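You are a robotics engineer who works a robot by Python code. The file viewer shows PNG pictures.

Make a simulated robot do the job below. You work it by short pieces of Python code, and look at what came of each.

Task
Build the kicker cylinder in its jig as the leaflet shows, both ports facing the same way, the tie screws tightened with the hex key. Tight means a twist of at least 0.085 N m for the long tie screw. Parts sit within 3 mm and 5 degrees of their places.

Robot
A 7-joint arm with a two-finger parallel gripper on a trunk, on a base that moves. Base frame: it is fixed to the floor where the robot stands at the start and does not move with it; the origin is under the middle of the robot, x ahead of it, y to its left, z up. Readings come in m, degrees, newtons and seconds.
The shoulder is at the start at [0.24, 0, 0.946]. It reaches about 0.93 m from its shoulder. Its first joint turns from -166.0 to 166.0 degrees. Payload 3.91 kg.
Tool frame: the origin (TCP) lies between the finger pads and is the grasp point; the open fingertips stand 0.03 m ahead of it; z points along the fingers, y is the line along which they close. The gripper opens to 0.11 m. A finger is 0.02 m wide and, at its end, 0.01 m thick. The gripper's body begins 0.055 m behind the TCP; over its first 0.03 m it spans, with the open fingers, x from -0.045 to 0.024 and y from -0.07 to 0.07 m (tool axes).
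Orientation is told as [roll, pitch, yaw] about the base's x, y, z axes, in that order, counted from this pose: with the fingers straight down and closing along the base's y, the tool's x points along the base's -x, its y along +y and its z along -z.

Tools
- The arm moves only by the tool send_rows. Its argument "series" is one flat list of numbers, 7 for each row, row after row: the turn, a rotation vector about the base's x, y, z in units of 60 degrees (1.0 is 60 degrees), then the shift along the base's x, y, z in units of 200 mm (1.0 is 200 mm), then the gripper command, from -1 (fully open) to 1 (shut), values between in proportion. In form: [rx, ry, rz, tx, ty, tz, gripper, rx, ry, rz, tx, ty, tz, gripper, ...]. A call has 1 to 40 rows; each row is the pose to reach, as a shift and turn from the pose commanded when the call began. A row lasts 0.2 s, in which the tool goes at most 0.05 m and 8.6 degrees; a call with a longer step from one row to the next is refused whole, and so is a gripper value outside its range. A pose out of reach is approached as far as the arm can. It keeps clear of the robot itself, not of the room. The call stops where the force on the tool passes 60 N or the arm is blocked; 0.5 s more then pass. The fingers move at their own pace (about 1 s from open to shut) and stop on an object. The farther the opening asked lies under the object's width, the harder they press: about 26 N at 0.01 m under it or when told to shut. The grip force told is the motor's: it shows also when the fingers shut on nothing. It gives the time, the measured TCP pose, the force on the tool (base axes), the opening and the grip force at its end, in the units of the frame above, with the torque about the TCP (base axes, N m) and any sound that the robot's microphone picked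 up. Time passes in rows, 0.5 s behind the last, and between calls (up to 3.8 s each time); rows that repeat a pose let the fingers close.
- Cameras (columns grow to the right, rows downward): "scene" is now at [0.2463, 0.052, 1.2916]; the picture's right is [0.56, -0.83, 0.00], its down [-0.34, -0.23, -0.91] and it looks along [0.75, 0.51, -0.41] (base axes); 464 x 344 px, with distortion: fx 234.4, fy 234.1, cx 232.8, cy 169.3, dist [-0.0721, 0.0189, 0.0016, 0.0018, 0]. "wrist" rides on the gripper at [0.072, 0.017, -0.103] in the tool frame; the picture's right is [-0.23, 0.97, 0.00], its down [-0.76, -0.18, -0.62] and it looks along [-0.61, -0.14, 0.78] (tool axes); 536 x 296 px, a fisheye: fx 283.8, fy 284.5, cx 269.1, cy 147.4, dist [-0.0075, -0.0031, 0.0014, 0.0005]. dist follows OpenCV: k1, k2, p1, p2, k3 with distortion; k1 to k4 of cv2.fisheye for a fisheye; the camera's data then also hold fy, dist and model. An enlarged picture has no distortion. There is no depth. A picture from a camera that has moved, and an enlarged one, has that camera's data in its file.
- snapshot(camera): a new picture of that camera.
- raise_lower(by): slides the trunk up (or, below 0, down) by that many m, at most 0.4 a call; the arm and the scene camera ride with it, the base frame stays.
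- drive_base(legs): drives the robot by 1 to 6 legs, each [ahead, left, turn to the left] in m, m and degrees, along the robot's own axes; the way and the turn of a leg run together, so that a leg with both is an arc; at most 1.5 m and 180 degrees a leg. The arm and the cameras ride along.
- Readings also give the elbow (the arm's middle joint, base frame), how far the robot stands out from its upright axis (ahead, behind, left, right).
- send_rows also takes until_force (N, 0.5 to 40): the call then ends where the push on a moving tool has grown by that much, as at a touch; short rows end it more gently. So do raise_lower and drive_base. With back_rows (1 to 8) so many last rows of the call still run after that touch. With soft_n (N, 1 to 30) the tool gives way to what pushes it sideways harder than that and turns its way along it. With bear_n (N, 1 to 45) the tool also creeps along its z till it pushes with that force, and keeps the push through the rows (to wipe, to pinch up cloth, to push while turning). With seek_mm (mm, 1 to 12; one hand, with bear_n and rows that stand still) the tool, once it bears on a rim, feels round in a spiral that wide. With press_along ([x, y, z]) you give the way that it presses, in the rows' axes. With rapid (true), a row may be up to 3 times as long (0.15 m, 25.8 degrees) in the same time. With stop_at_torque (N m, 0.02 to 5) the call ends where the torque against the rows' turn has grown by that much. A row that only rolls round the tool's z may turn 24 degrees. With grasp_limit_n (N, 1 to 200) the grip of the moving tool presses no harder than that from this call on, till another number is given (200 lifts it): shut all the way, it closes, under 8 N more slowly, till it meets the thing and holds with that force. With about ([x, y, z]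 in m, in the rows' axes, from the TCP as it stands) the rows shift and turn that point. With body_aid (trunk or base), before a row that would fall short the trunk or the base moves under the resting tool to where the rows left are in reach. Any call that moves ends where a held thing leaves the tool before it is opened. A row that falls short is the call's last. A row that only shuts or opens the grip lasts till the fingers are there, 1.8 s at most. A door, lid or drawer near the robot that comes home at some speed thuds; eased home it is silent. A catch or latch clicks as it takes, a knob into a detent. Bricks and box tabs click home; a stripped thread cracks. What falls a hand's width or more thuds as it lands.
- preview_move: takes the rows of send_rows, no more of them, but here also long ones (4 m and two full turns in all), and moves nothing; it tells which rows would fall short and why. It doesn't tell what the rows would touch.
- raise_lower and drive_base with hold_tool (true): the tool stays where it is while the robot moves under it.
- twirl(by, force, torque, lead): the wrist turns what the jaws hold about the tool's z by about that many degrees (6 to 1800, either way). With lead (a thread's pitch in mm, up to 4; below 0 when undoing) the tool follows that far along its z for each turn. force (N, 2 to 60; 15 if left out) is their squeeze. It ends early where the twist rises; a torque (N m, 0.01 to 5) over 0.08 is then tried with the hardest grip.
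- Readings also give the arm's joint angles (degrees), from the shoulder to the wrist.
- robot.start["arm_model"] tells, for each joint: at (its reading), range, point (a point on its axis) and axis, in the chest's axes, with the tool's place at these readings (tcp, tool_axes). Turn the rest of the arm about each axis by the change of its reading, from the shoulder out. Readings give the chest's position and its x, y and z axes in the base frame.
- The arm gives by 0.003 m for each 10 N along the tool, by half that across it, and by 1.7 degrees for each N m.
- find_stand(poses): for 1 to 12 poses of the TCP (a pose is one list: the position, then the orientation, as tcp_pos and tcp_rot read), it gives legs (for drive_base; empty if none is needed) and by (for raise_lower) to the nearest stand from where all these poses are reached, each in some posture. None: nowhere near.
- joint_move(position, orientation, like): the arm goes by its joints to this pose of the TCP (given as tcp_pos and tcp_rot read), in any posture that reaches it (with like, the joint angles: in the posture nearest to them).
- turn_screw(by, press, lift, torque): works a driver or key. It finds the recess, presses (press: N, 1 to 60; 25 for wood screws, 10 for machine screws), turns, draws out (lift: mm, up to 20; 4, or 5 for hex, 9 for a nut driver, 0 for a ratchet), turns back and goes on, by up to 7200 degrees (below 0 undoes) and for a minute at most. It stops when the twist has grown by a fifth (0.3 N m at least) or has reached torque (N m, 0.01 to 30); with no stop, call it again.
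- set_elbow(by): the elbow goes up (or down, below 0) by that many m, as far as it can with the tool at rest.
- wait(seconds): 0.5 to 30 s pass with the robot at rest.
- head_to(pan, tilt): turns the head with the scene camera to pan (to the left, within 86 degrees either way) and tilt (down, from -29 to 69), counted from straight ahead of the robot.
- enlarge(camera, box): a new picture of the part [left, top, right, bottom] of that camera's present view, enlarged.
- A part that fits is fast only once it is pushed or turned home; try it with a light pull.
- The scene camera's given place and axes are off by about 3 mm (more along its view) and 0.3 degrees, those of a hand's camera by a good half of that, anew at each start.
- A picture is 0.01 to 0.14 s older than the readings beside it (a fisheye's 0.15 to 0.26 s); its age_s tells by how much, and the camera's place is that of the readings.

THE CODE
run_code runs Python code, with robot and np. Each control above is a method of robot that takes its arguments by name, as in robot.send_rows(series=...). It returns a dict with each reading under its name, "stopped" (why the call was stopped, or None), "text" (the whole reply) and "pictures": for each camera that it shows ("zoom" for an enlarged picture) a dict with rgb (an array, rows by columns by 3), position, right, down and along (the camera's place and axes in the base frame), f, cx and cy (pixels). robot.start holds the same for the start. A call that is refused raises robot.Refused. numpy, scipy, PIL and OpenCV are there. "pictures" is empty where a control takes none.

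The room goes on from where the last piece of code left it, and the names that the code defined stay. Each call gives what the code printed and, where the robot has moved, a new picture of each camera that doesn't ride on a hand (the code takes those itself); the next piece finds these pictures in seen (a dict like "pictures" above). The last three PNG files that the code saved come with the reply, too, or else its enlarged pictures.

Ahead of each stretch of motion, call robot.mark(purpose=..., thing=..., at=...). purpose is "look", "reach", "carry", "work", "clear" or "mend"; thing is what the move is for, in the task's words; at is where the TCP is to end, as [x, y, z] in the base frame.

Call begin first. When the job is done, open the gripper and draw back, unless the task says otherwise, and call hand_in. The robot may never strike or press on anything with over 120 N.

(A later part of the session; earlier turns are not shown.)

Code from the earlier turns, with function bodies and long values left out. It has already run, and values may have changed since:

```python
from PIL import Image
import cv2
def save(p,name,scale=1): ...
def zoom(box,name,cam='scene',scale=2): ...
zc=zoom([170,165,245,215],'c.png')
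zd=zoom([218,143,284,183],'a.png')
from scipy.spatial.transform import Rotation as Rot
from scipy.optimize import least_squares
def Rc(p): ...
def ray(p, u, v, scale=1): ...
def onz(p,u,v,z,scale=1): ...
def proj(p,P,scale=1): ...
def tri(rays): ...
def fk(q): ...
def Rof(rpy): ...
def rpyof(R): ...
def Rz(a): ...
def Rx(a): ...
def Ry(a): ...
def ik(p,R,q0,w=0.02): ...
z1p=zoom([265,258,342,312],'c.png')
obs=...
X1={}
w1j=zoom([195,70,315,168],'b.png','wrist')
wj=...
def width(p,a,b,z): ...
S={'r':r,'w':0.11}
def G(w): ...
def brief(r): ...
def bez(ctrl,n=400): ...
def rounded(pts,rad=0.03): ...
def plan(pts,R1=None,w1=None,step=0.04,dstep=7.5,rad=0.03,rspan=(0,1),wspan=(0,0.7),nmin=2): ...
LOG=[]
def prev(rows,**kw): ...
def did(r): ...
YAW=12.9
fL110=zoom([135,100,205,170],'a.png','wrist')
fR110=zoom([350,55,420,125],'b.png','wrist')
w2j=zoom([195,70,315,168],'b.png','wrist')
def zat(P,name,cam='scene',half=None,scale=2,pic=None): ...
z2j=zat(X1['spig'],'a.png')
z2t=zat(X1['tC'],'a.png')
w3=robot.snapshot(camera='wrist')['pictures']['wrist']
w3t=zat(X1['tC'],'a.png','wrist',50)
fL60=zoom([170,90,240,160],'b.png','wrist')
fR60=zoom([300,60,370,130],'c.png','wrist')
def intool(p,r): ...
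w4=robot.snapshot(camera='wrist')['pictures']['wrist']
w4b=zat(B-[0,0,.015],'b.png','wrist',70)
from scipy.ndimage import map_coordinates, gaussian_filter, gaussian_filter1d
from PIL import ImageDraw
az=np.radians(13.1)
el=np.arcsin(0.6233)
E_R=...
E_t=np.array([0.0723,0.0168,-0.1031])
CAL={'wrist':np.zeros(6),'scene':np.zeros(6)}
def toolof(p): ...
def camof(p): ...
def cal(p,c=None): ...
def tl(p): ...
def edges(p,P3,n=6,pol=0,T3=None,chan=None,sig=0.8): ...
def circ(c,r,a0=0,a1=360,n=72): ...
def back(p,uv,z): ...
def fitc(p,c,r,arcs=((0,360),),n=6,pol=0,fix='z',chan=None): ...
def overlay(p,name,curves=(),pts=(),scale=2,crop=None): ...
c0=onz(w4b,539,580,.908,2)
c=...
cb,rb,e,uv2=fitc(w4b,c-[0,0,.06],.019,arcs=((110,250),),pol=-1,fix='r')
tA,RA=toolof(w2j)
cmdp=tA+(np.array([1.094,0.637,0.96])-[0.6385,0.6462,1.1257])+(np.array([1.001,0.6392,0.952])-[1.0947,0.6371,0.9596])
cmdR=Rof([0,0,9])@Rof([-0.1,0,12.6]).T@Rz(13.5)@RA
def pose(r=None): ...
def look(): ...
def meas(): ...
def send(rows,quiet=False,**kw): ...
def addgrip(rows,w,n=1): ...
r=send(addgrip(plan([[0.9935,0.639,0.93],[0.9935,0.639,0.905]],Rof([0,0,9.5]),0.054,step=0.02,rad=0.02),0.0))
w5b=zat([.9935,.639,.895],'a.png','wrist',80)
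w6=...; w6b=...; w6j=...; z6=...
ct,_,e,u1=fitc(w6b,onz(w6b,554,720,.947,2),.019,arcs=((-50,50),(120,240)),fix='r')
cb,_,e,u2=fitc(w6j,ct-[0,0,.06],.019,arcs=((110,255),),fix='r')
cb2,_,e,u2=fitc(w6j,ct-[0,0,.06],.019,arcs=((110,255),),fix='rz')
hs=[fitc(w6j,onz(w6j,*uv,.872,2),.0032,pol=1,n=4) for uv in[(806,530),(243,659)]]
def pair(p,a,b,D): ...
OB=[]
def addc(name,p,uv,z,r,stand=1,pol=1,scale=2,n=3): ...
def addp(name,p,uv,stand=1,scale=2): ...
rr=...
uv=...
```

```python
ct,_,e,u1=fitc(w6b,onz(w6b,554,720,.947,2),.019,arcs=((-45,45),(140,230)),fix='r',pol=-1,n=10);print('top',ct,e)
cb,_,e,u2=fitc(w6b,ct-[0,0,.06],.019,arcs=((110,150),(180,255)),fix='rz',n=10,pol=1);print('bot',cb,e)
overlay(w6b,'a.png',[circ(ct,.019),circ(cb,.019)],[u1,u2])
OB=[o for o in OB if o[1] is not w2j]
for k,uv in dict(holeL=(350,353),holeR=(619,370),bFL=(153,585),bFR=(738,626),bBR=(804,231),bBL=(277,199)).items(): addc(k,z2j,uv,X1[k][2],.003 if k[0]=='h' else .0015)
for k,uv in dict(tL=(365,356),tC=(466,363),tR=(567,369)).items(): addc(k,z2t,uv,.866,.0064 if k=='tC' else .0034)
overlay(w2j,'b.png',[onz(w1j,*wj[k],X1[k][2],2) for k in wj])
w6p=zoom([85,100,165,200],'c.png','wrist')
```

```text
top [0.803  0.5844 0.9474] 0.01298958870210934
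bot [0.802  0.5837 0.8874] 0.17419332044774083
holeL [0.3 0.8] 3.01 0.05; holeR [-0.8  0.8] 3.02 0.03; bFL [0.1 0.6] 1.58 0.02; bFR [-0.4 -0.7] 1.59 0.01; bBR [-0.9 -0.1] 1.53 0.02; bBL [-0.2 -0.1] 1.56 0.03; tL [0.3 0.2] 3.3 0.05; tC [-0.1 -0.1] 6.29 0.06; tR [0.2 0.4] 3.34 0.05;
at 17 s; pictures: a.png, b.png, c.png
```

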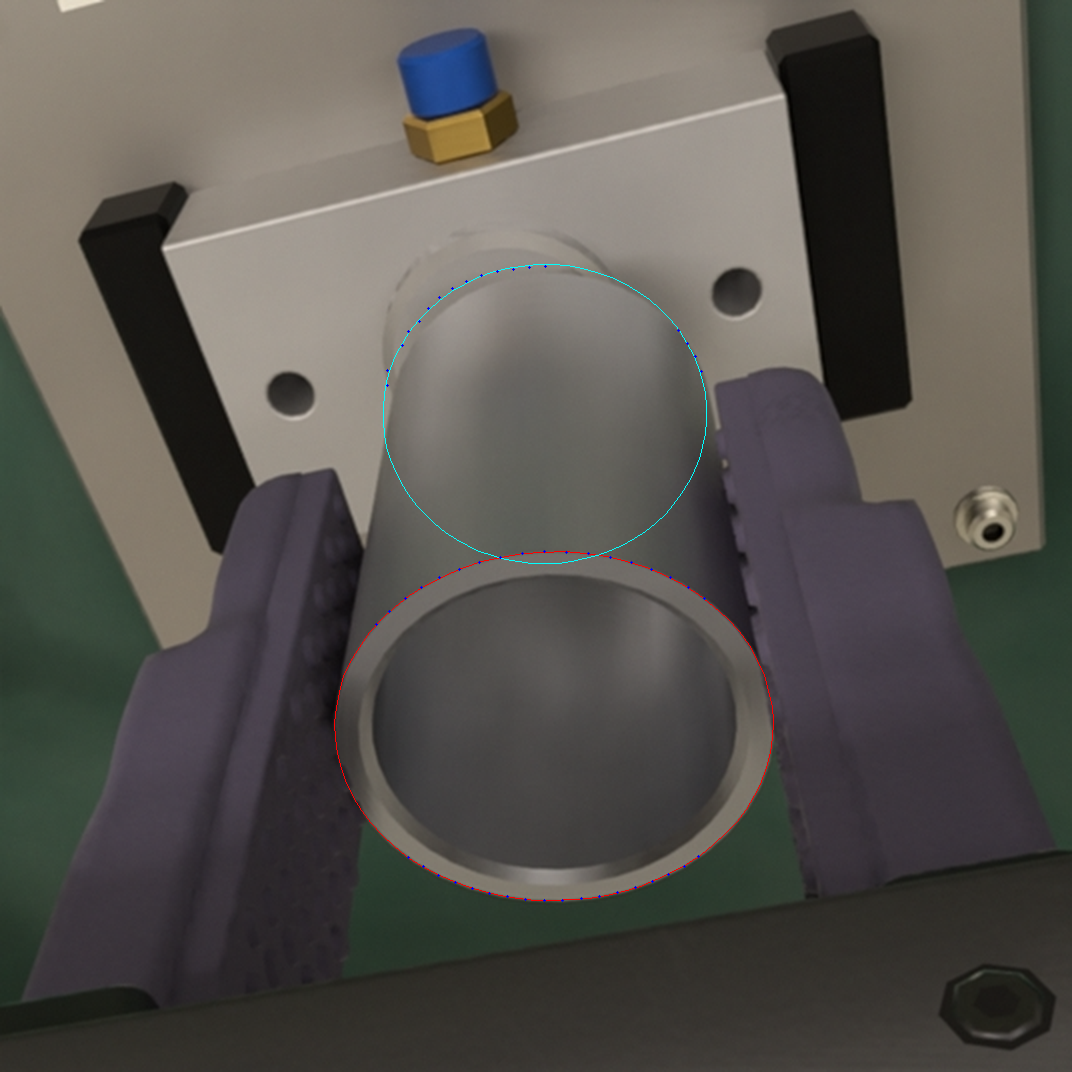

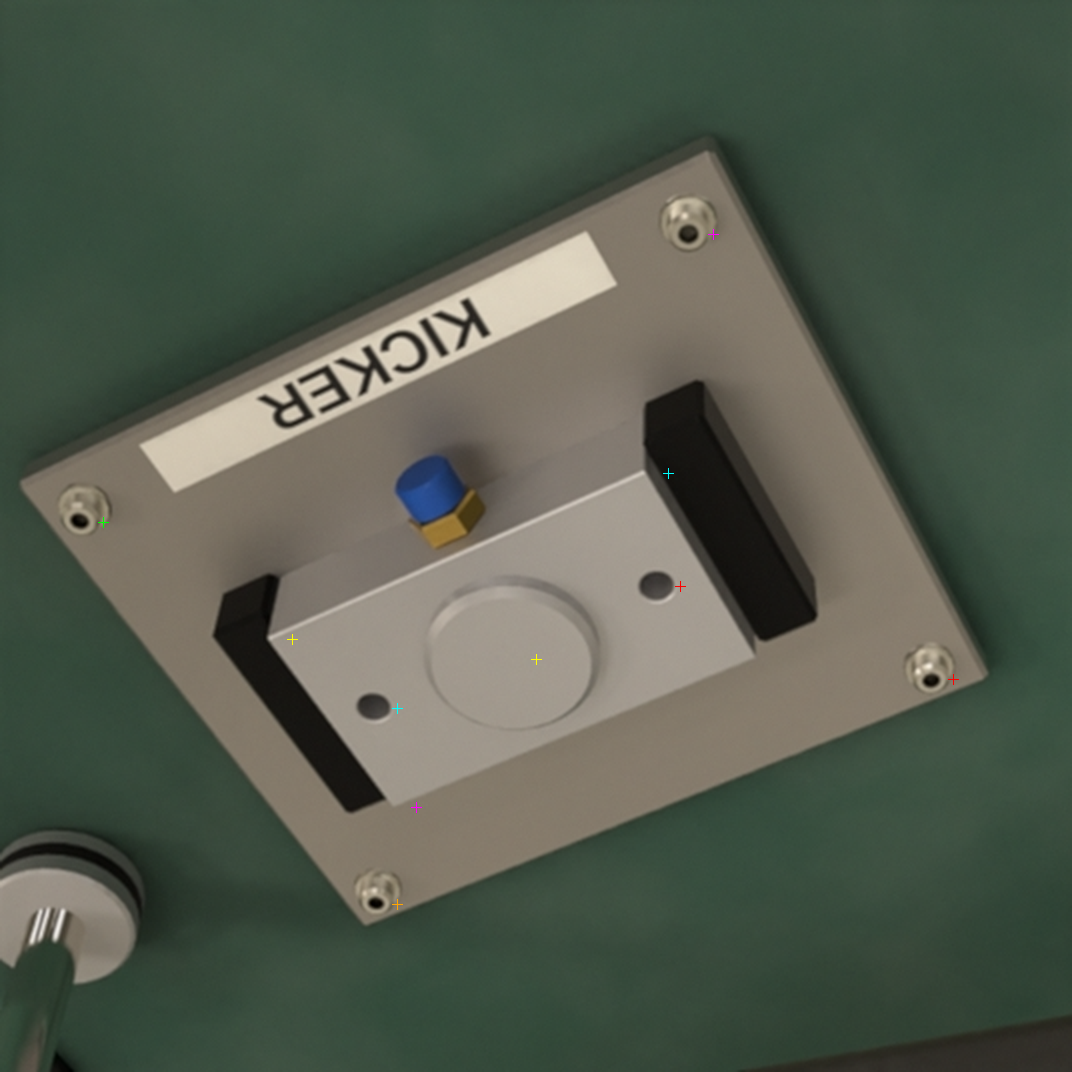

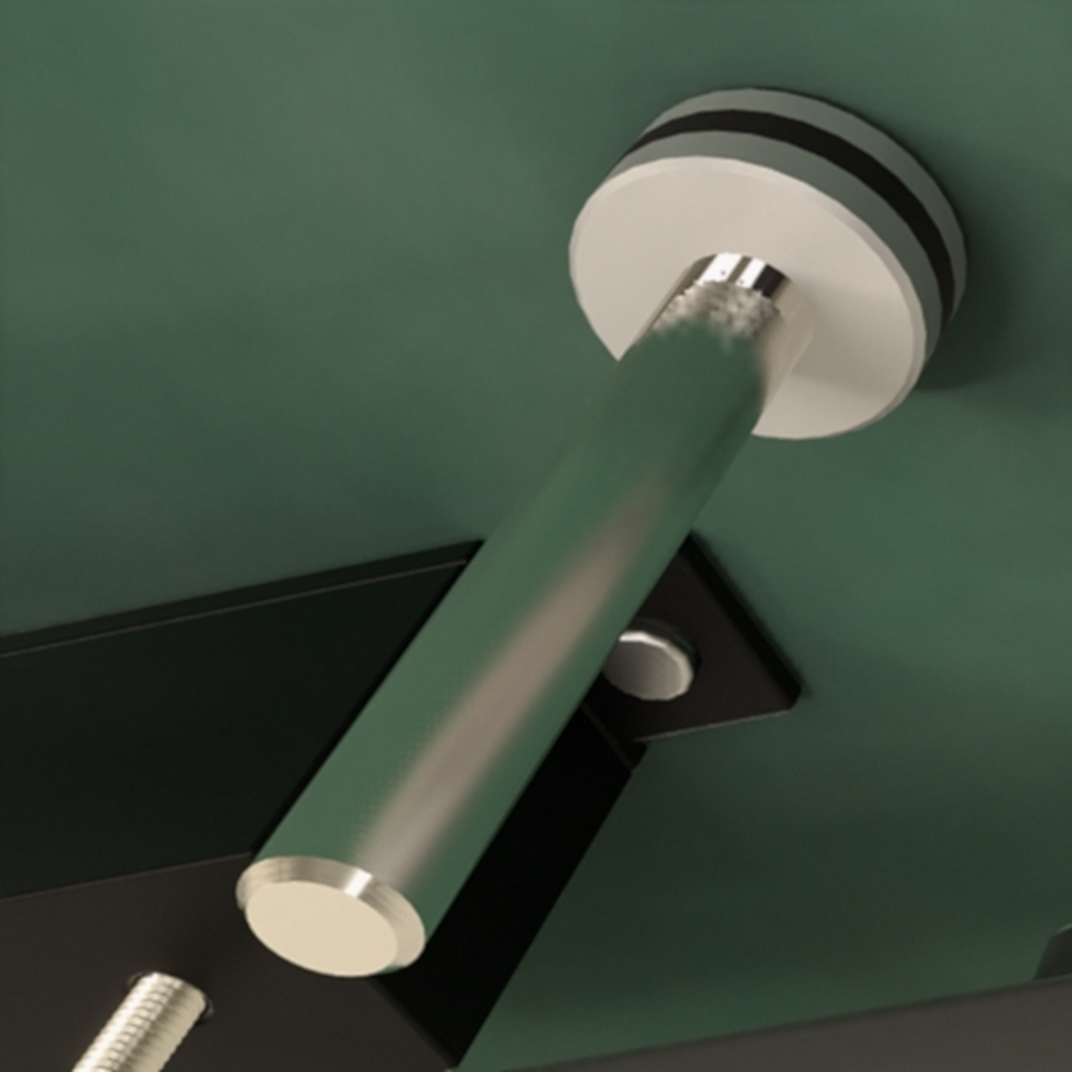

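```python
w7=look();print(toolof(w7)[0],rpyof(toolof(w7)[1]),S['cmd'][0],w7['age_s'])
w7j=zat([.795,.582,.878],'a.png','wrist',70,pic=w6);z7=zat([.799,.583,.9],'b.png')
for p in (w6j,w7j):
    g=p['rgb'].mean(2);n,lab,st,cen=cv2.connectedComponentsWithStats((g<105).astype('uint8'))
    print([(c.round(1),s[4]) for c,s in zip(cen,st) if 400<s[4]<1200])
print(robot.snapshot(camera='wrist')['text'])
```

```text
[0.7965 0.5835 0.9484] [ 0.0676  0.1228 12.9167] [0.799 0.583 0.948] 0.239
[(array([101.7,  21.3]), np.int32(905)), (array([146.4,  16.1]), np.int32(535)), (array([402.1, 263.5]), np.int32(781)), (array([120.7, 328. ]), np.int32(670))]
[(array([101.7,  21.2]), np.int32(887)), (array([146.5,  16.1]), np.int32(526)), (array([402.1, 263.5]), np.int32(765)), (array([120.7, 328. ]), np.int32(659))]
taken
at 17 s; pictures: a.png, b.png
```

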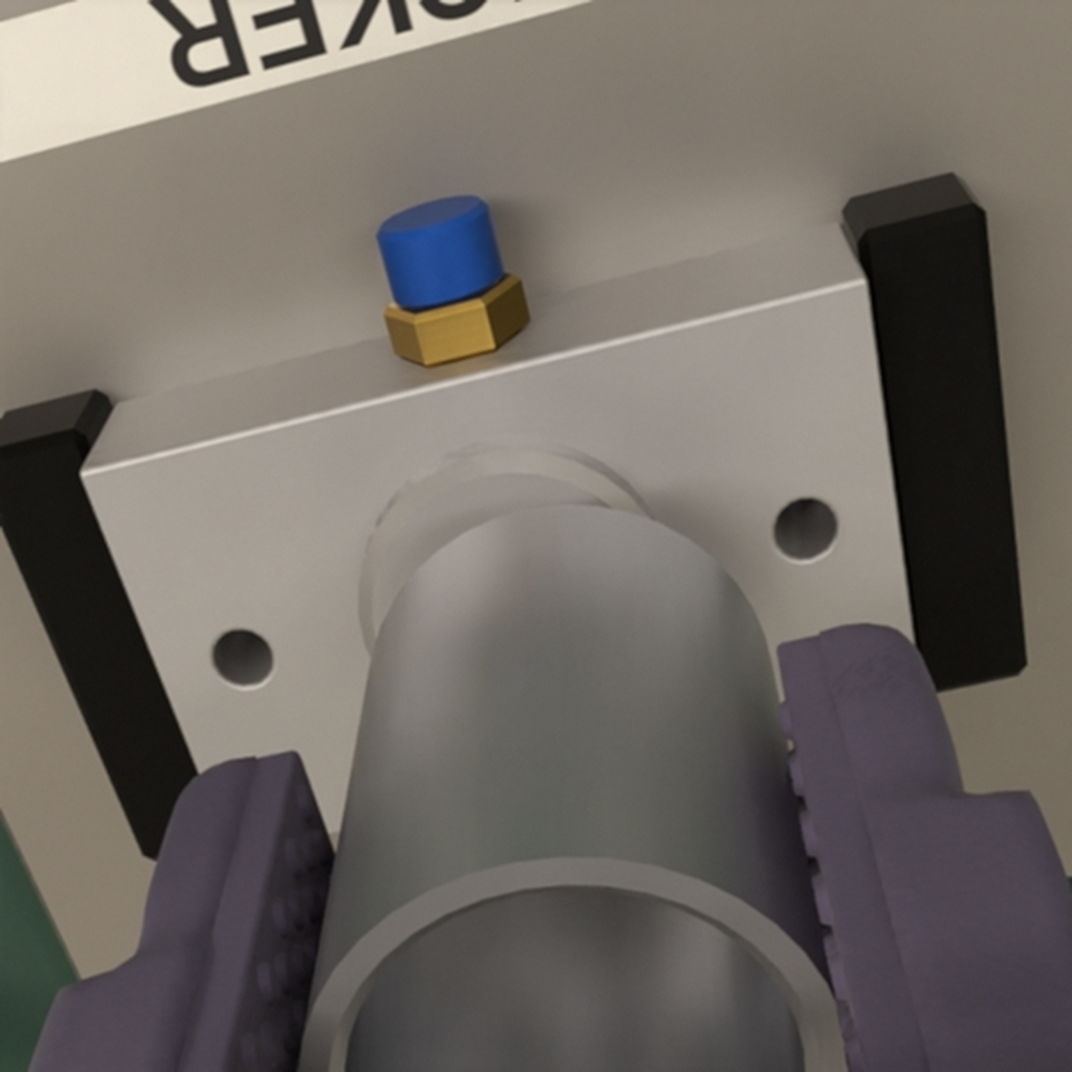

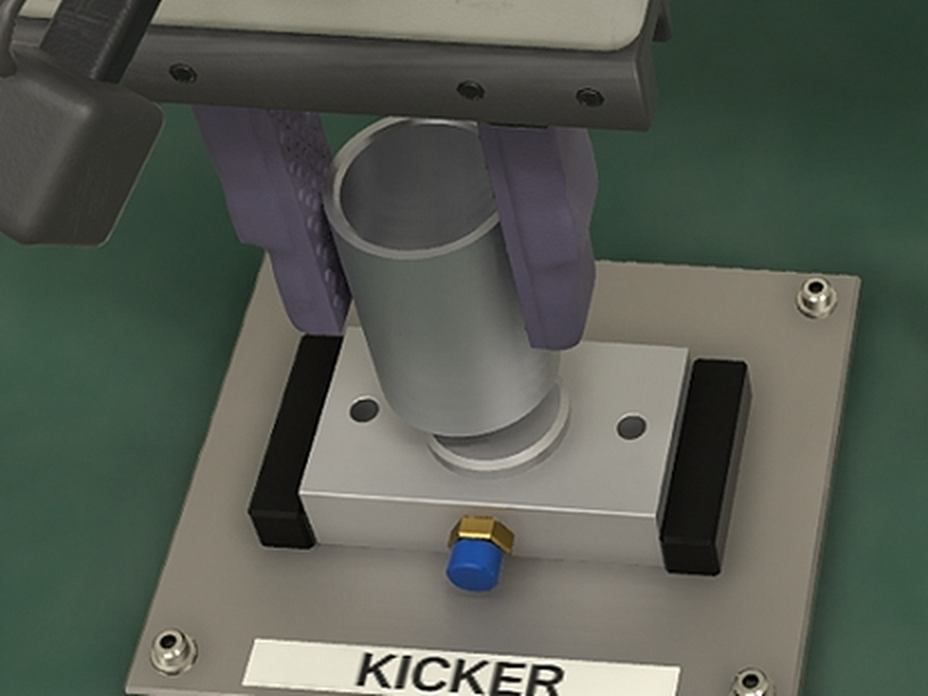

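```python
did(robot.wait(seconds=0.5))
w7=look();print(toolof(w7)[0],rpyof(toolof(w7)[1]),S['cmd'][0],w7['age_s'])
w7j=zat([.795,.582,.878],'a.png','wrist',70,pic=w6);z7=zat([.799,.583,.9],'a.png')
for p in (w6j,w7j):
    g=p['rgb'].mean(2);n,lab,st,cen=cv2.connectedComponentsWithStats((g<105).astype('uint8'))
    print([(c.round(1),s[4]) for c,s in zip(cen,st) if 400<s[4]<1200])
c5=fitc(w5b,onz(w5b,560,690,.904,2),.019,arcs=((-45,45),(140,230)),fix='r',pol=-1,n=14);print(c5[:3],toolof(w5b)[0])
overlay(w5b,'a.png',[circ(c5[0],.019)],[c5[3]],scale=1)
```

```text
time_s: 17.2 | tcp_pos: [0.7971, 0.5831, 0.9489] | tcp_rot: [0.0, 0.1, 13.1] | wrist_force: [0.5, -0.8, -0.3] | mean force: [0.11, -0.27, -0.66] | ft_torque: [0.02, -0.01, 0.0] | gripper_width: 0.0371 | grasp_force: 25.6 | joint angles: [24.3, 100.2, -80.6, 125.8, -76.2, 91.5, -91.1] | elbow: [0.8372, 0.2224, 1.1339] | chest position: [0.4034, 0.3415, 1.0654]
[0.7964 0.5835 0.9484] [ 0.0594  0.0852 12.9235] [0.799 0.583 0.948] 0.251
[(array([101.7,  21.3]), np.int32(905)), (array([146.4,  16.1]), np.int32(535)), (array([402.1, 263.5]), np.int32(781)), (array([120.7, 328. ]), np.int32(670))]
[(array([99.5, 25.5]), np.int32(949)), (array([145.,  20.]), np.int32(582)), (array([187.6,  11.4]), np.int32(419)), (array([403.9, 271.9]), np.int32(788)), (array([118.7, 337. ]), np.int32(672))]
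(array([1.0008, 0.6395, 0.9035]), 0.019, 0.015679752953376078) [0.9943 0.6389 0.9045]
at 17 s; pictures: scene, a.png
```

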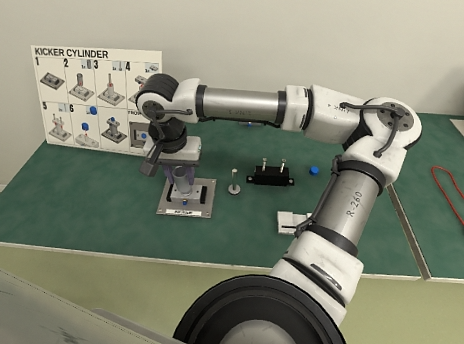

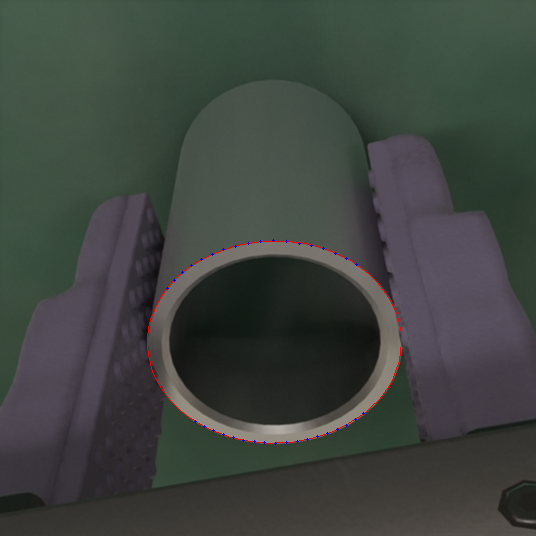

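```python
OB=[o for o in OB if not any(o[1] is p for p in(w1j,w6j,w6b,w3t))]
hs=[fitc(w7j,onz(w7j,*uv,.872),.003,pol=1,n=4) for uv in[(403.9,272),(118.7,337)]]
for h in hs:print(h[:3])
J,jy=pair(w7j,hs[0][0],hs[1][0],.058);print(J,jy)
w7b=zat([.799,.583,.925],'a.png','wrist',90)
ct,_,e,u1=fitc(w7b,onz(w7b,554,720,.947,2),.019,arcs=((-45,45),(140,230)),fix='r',pol=-1,n=10);print('top',ct,e)
cb,_,e,u2=fitc(w7b,ct-[0,0,.06],.019,arcs=((110,150),(180,255)),fix='rz',n=3,pol=0);print('bot',cb,e)
overlay(w7b,'a.png',[circ(ct,.019),circ(cb,.019),circ(J+[0,0,.004],.0144),circ(J,.0158)],[u1,u2])
w7p=zoom([85,100,165,200],'b.png','wrist');w7s=zoom([30,180,105,240],'c.png','wrist');w7r=zoom([130,0,200,70],'d.png','wrist')
import os;os.remove('d.png')
```

```text
(array([0.7938, 0.6075, 0.872 ]), np.float64(0.0030620701710851878), 0.01322190274907764)
(array([0.8071, 0.5508, 0.872 ]), np.float64(0.003072639733262894), 0.019326292839027613)
[0.8001 0.5792 0.8728] 13.27089435565506
top [0.8028 0.5844 0.9474] 0.013122870008369994
bot [0.8029 0.5843 0.8874] 0.018047318382351935
at 17 s; pictures: a.png, b.png, c.png
```

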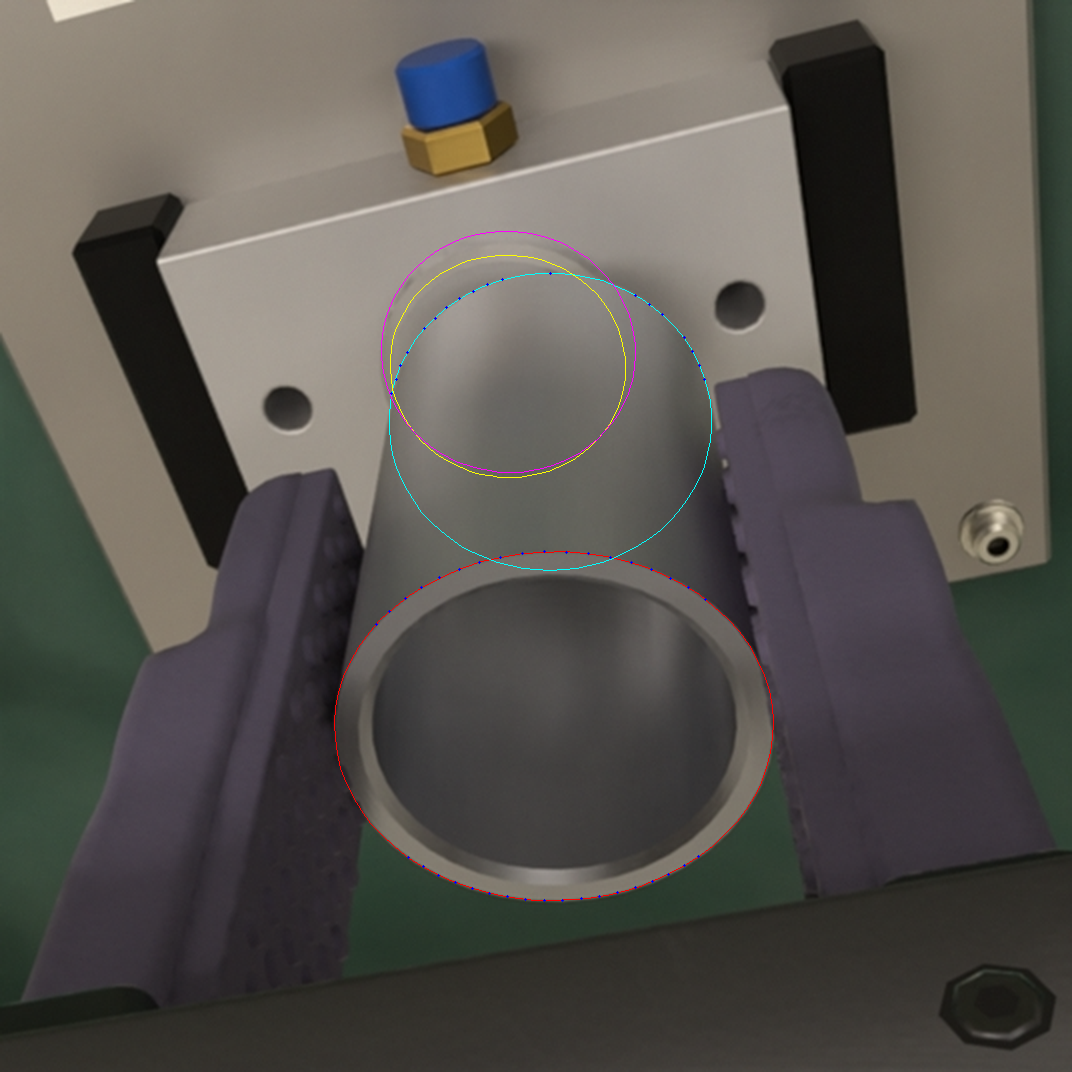

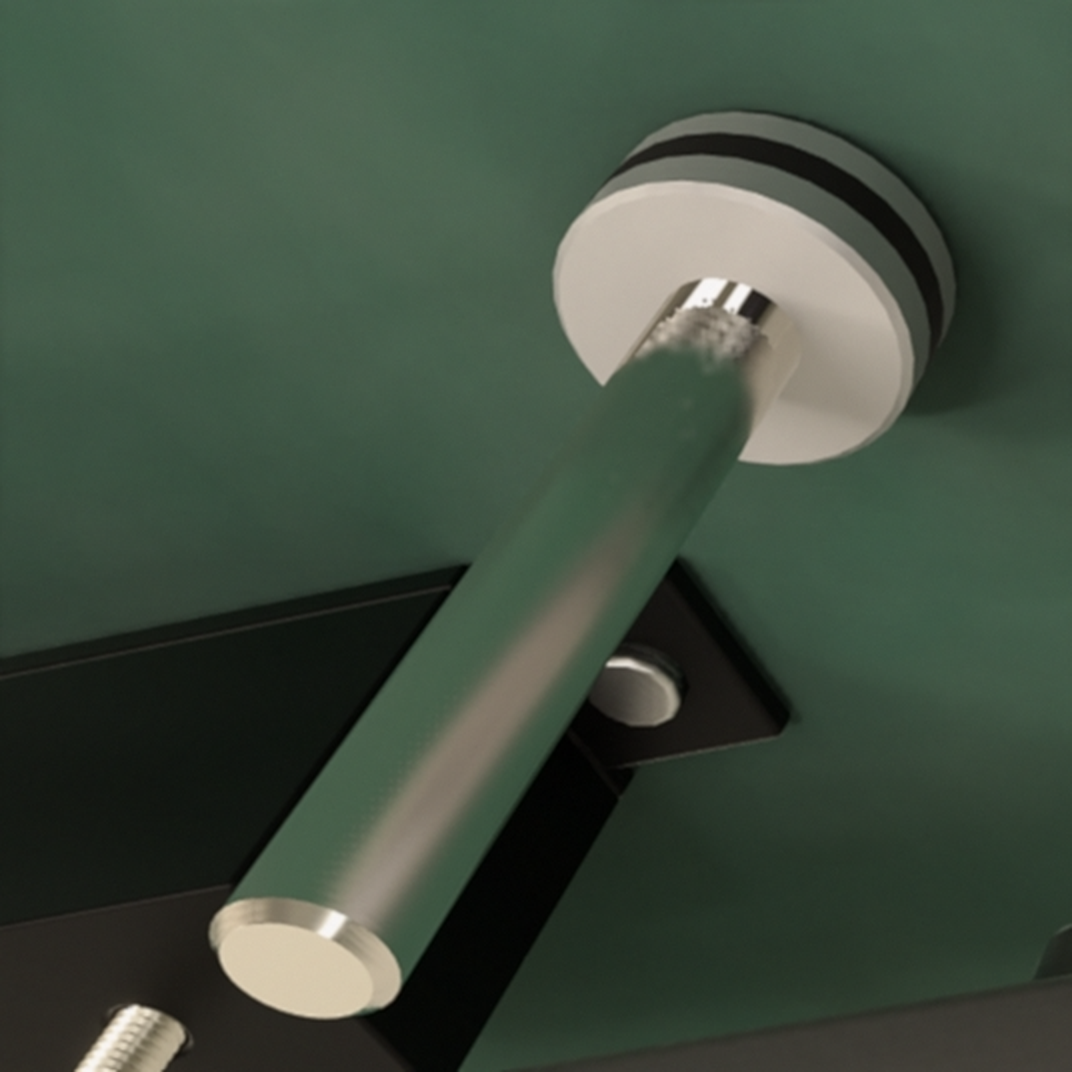

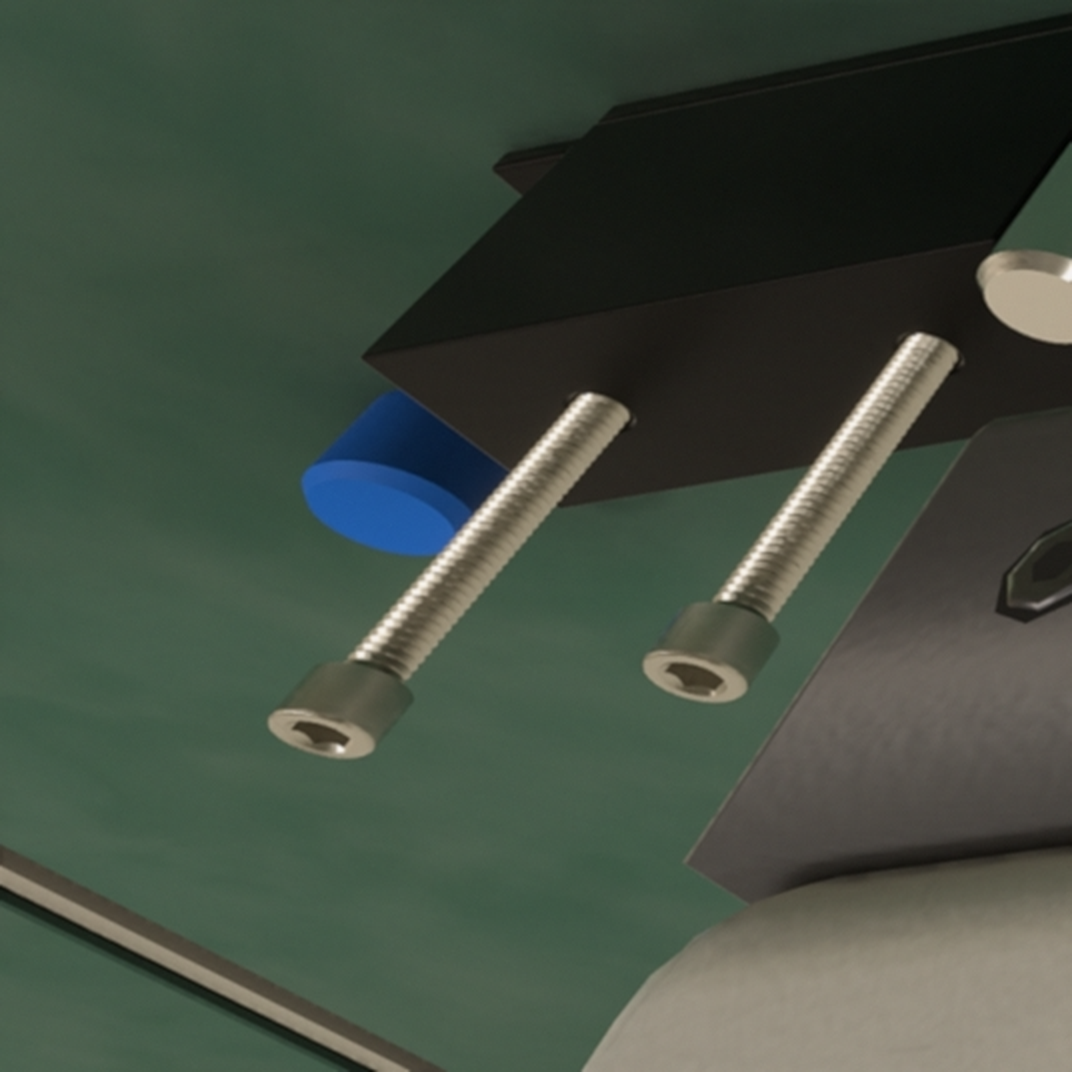

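```python
for k,h in zip(['holeL','holeR'],hs): OB.append((k,w7j,proj(w7j,h[0])[0],1))
addc('bBL',w7b,(998,545),.858,.0015);print()
def settle(rows,n=2): return np.vstack([rows]+[rows[-1]]*n)
def rel(ds,R1=None,**kw):
    p=pose()[0];ds=np.atleast_2d(ds);return plan([p+d for d in ds],R1,**kw)
def jigfit(name='b.png',pol=1):
    p=zat(J+[-.003,0,0],name,'wrist',70)
    hs=[fitc(p,J+s*0.029*Rz(jy)[:,1],.003,pol=pol,n=8) for s in(1,-1)]
    print('  holes r,e',[(round(h[1]*1000,2),round(h[2],3)) for h in hs])
    if max(h[2] for h in hs)<0.04:
        for k,h in zip(['holeL','holeR'],hs): OB.append((k,p,proj(p,h[0])[0],1))
    return pair(p,hs[0][0],hs[1][0],.058)
t7,R7=toolof(w7b);bt=R7.T@(cb-t7)
send(settle(rel([[-.0028,-.0051,-.0065]])))
Jn,_=jigfit();t,R=meas();print(Jn,t+R@bt,(Jn-t-R@bt)*1000)
```

```text
bBL [-0.1  1.3] 1.54 0.01; 
time_s: 18.1 | tcp_pos: [0.7956, 0.5761, 0.9418] | tcp_rot: [0.0, 0.0, 13.1] | wrist_force: [-0.7, -0.2, -1.3] | mean force: [0.32, 0.03, -0.37] | ft_torque: [-0.02, -0.04, -0.01] | gripper_width: 0.0371 | grasp_force: 26.0 | joint angles: [25.3, 99.7, -81.2, 127.1, -77.0, 91.0, -91.0] | elbow: [0.8361, 0.2185, 1.1324] | joints allow a turn about the tool's z of: [270.0, -80.0] | chest position: [0.4034, 0.3415, 1.0654]
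   cam-tool [0.7947 0.5766 0.9425] [ 0.1   0.04 12.87] err mm [-1.5 -1.3  1. ] [ 0.08  0.06 -0.03]
  holes r,e [(np.float64(3.05), 0.022), (np.float64(3.06), 0.016)]
[0.8004 0.5778 0.8727] [0.8013 0.5775 0.8816] [-0.8783  0.3921 -8.9235]
at 18 s; pictures: scene, b.png
```

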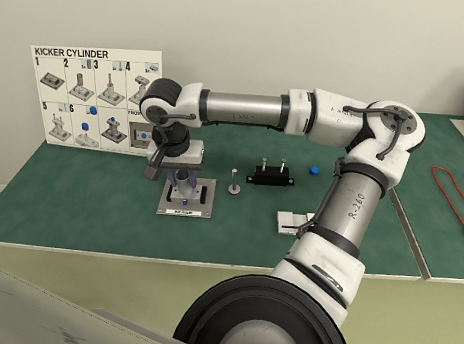

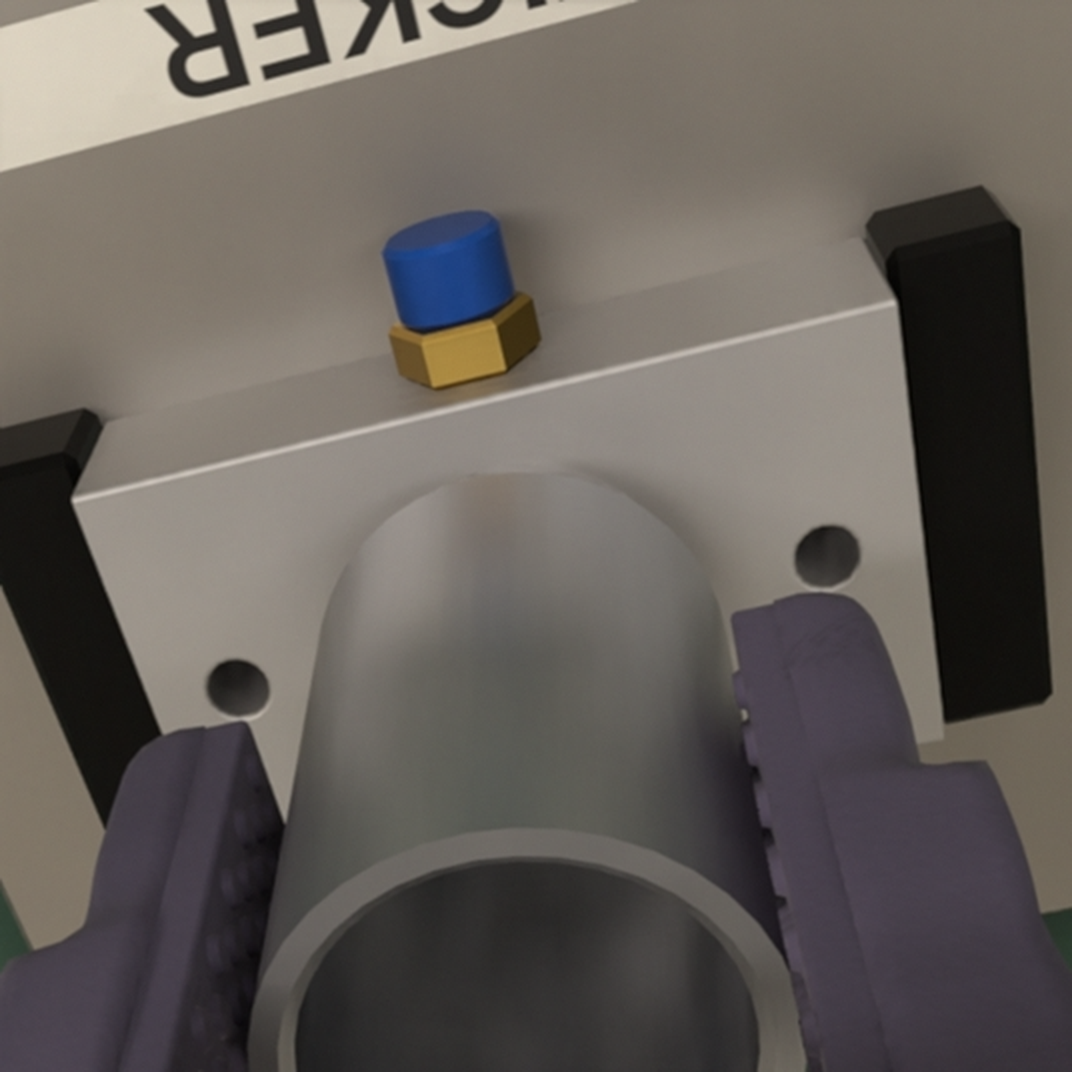

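```python
def line(ds,rv=None):
    return np.array([np.r_[np.zeros(3) if rv is None else np.array(rv[i])/60,np.array(d)/200.,G(S['w'])] for i,d in enumerate(ds)])  # mm
rows=line([[-.7,.3,-1.5],[-.8,.4,-3.5]]+[[-.8,.4,z] for z in(-5.5,-7.5,-9,-10.5,-12)])
r=send(settle(rows),until_force=8);print(r['stopped'])
p=zat(J+[-.003,0,0],'b.png','wrist',70);z8=zat([.799,.58,.89],'a.png')
```

```text
time_s: 20.3 | tcp_pos: [0.7956, 0.5777, 0.9339] | tcp_rot: [-0.1, 0.1, 13.0] | wrist_force: [-1.1, -0.5, 1.3] | ft_torque: [-0.04, 0.02, 0.01] | gripper_width: 0.0371 | grasp_force: 25.4 | joint angles: [25.0, 99.2, -82.3, 127.2, -77.9, 90.4, -90.8] | elbow: [0.8387, 0.2172, 1.1278] | joints allow a turn about the tool's z of: [270.0, -80.0] | chest position: [0.4033, 0.3415, 1.0654] | stopped in row 8: the force on the tool changed by as much as was asked; the commanded pose now lies on the row's line, as far along as the tool got
   cam-tool [0.7948 0.5786 0.9331] [ 0.03  0.01 12.95] err mm [0. 0. 0.] [0. 0. 0.]
stopped in row 8: the force on the tool changed by as much as was asked; the commanded pose now lies on the row's line, as far along as the tool got
at 20 s; pictures: scene, b.png, a.png
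```

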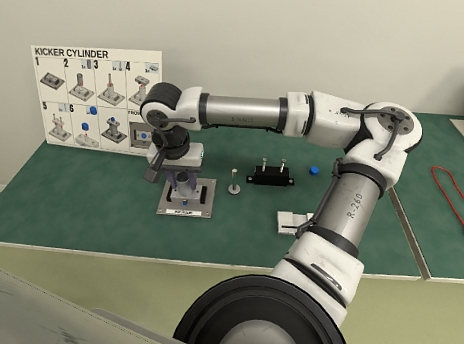

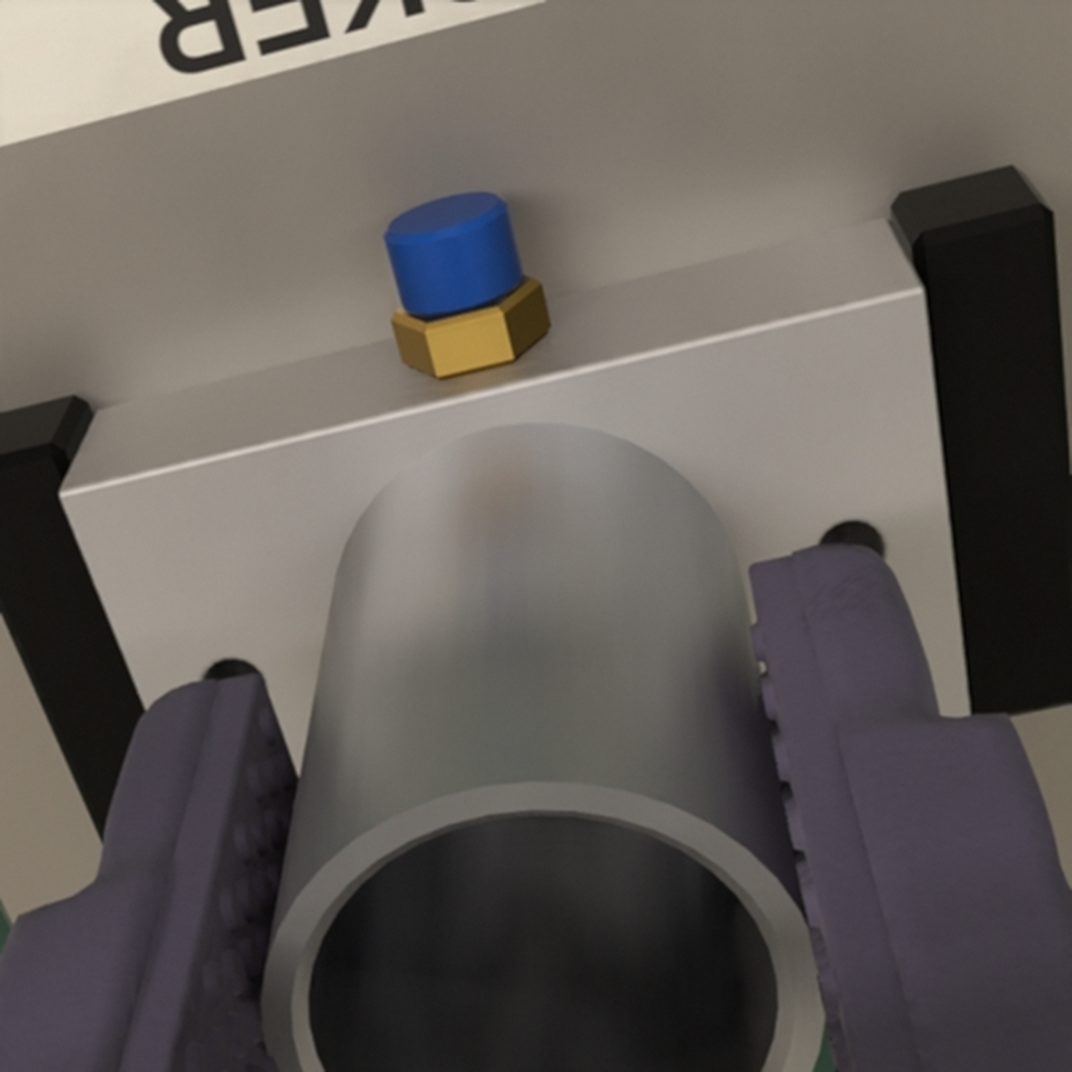

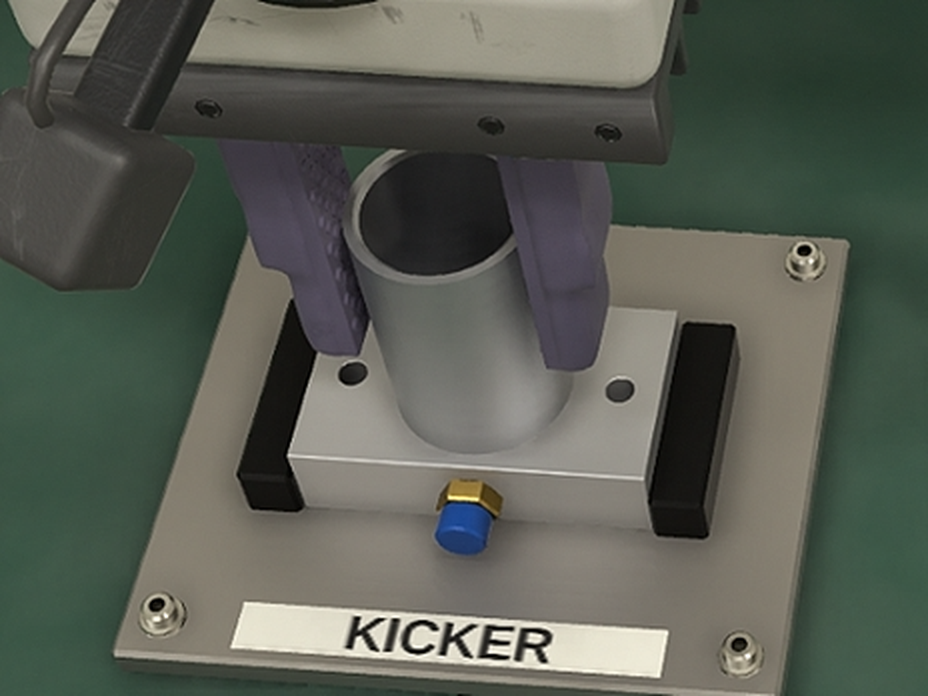

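```python
print(tri([ray(w7p,296,969,2),(ray(z1p,395,126,2)[0]+[.0003,-.003,-.0035],ray(z1p,395,126,2)[1])]))
pc=fitc(w7p,onz(w7p,735,322,.855,2),.0157,arcs=((-60,-40),(10,300)),pol=-1,fix='r',n=8);print(pc[:3])
pr=fitc(w7p,onz(w7p,296,969,.934,2),.0048,pol=-1,fix='z',n=4);print(pr[:3])
PR=np.array([pr[0][0],pr[0][1],.934])
robot.mark(purpose='clear',thing='barrel',at=[0.795,0.578,0.98])
S['w']=0.054;send(line([[0,0,0]]),quiet=True)
robot.mark(purpose='reach',thing='piston',at=[PR[0],PR[1],0.937])
p0=pose()[0]
send(settle(plan([[p0[0],p0[1],0.988],[PR[0],PR[1],0.985],[PR[0],PR[1],0.968]],Rof([0,0,13.2]),0.034,rad=[.018,.015],wspan=(0.3,0.8),step=0.03)))
w9=zat(PR-[0,0,.03],'a.png','wrist',60)
pr=fitc(w9,PR,.0048,pol=-1,fix='z',n=16);print(pr[:3])
pc=fitc(w9,pr[0]-[0,0,.079],.0157,arcs=((60,300),),pol=-1,fix='r',n=12);print(pc[:3])
overlay(w9,'a.png',[circ(pr[0],pr[1]),circ(pc[0],pc[1])],[pr[3],pc[3]])
```

```text
(array([0.8539, 0.4665, 0.9346]), [0.0006522803572371414, 0.000652280357236964])
(array([0.8548, 0.466 , 0.8579]), 0.0157, 0.02673679264849141)
(array([0.8558, 0.4654, 0.934 ]), np.float64(0.004884902154671779), 0.016180078891841164)
time_s: 23.5 | tcp_pos: [0.8564, 0.4627, 0.9673] | tcp_rot: [0.0, 0.2, 13.0] | wrist_force: [-0.1, -0.4, 0.9] | mean force: [0.49, 0.14, -0.47] | ft_torque: [0.02, -0.02, -0.01] | gripper_width: 0.0335 | grasp_force: 0.1 | joint angles: [44.2, 96.8, -75.7, 126.2, -75.8, 97.3, -109.9] | elbow: [0.7784, 0.1133, 1.1169] | joints allow a turn about the tool's z of: [290.0, -60.0] | chest position: [0.4033, 0.3415, 1.0654]
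   cam-tool [0.8565 0.4643 0.9659] [ 0.03  0.1  12.87] err mm [ 0.7 -1.  -2.1] [ 0.01  0.11 -0.33]
(array([0.8548, 0.4668, 0.934 ]), np.float64(0.00472284043770197), 0.016492079677766017)
(array([0.8554, 0.4665, 0.8562]), 0.0157, 0.019058540412605907)
at 24 s; pictures: scene, a.png
```

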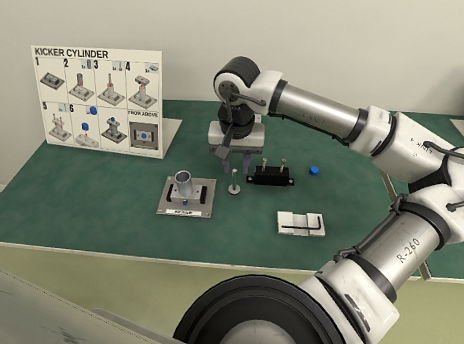

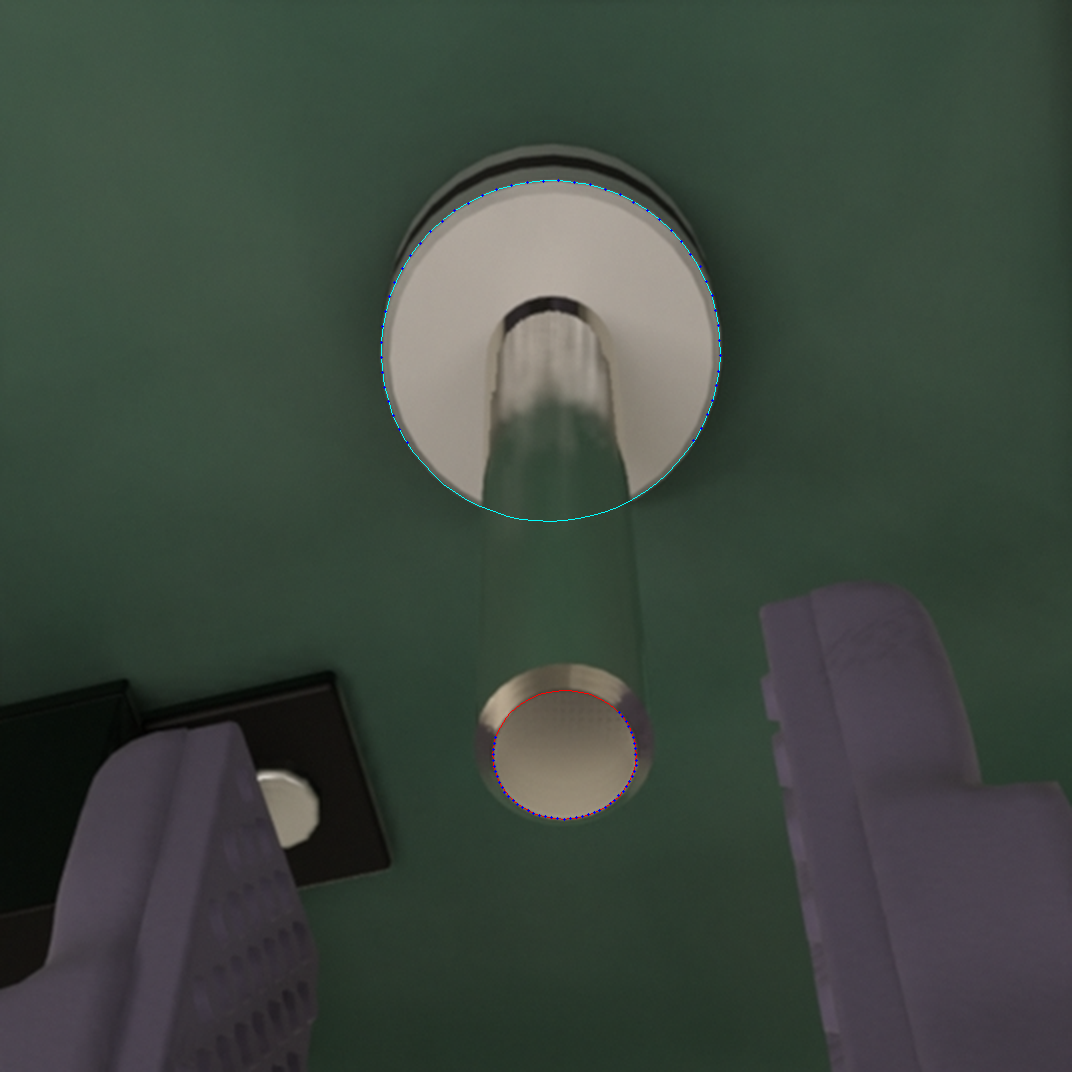

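```python
z9k=zat(X1['keymark']+[.015,0,0],'c.png');z9b=zat([.985,.269,.86],'b.png');z9j=zat([.8,.58,.9],'b.png')
robot.mark(purpose='reach',thing='piston',at=[0.8553,0.467,0.9385])
r=send(addgrip(rel([[-.0012,.0029,-.010],[-.0012,.0029,-.0275]],w1=0.026,step=0.015,rad=.008),0.0))
w10=zat(PR-[0,0,.03],'a.png','wrist',70)
if 0.008<r['gripper_width']<0.014:
    robot.mark(purpose='carry',thing='piston',at=[0.8003,0.579,0.972])
    p0=pose()[0]
    send(settle(plan([[p0[0],p0[1],p0[2]+.112],[0.8012,0.5798,p0[2]+.112],[0.8012,0.5798,p0[2]+.098]],rad=[.05,.014],step=0.035)))
    w11=zat([.8,.579,.96],'a.png','wrist',70);z11=zat([.8,.58,.93],'b.png')
```

```text
time_s: 24.8 | tcp_pos: [0.857, 0.4679, 0.9403] | tcp_rot: [0.1, 0.2, 13.4] | wrist_force: [-0.4, -0.1, 0.4] | ft_torque: [-0.02, -0.05, -0.03] | gripper_width: 0.0113 | grasp_force: 26.5 | joint angles: [43.6, 95.1, -79.2, 127.1, -79.2, 95.5, -109.7] | elbow: [0.7826, 0.1152, 1.1067] | joints allow a turn about the tool's z of: [290.0, -60.0] | chest position: [0.4034, 0.3415, 1.0654]
   cam-tool [0.8564 0.4681 0.9404] [-0.03  0.13 13.44] err mm [ 1.8 -0.2 -0.1] [-0.06  0.12  0.24]
time_s: 27.1 | tcp_pos: [0.8016, 0.5756, 1.0362] | tcp_rot: [0.1, 0.2, 13.4] | wrist_force: [-0.5, -0.8, -0.7] | mean force: [0.24, 0.31, -0.84] | ft_torque: [-0.01, 0.02, 0.02] | gripper_width: 0.0112 | grasp_force: 25.7 | joint angles: [26.1, 109.2, -71.8, 120.2, -64.1, 95.1, -95.7] | elbow: [0.8169, 0.218, 1.1919] | joints allow a turn about the tool's z of: [270.0, -80.0] | chest position: [0.4035, 0.3428, 1.0648]
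   cam-tool [0.8008 0.5784 1.0368] [ 0.06  0.2  13.42] err mm [-0.4 -1.4 -1.7] [0.01 0.21 0.22]
at 27 s; pictures: scene, c.png, a.png, b.png
```

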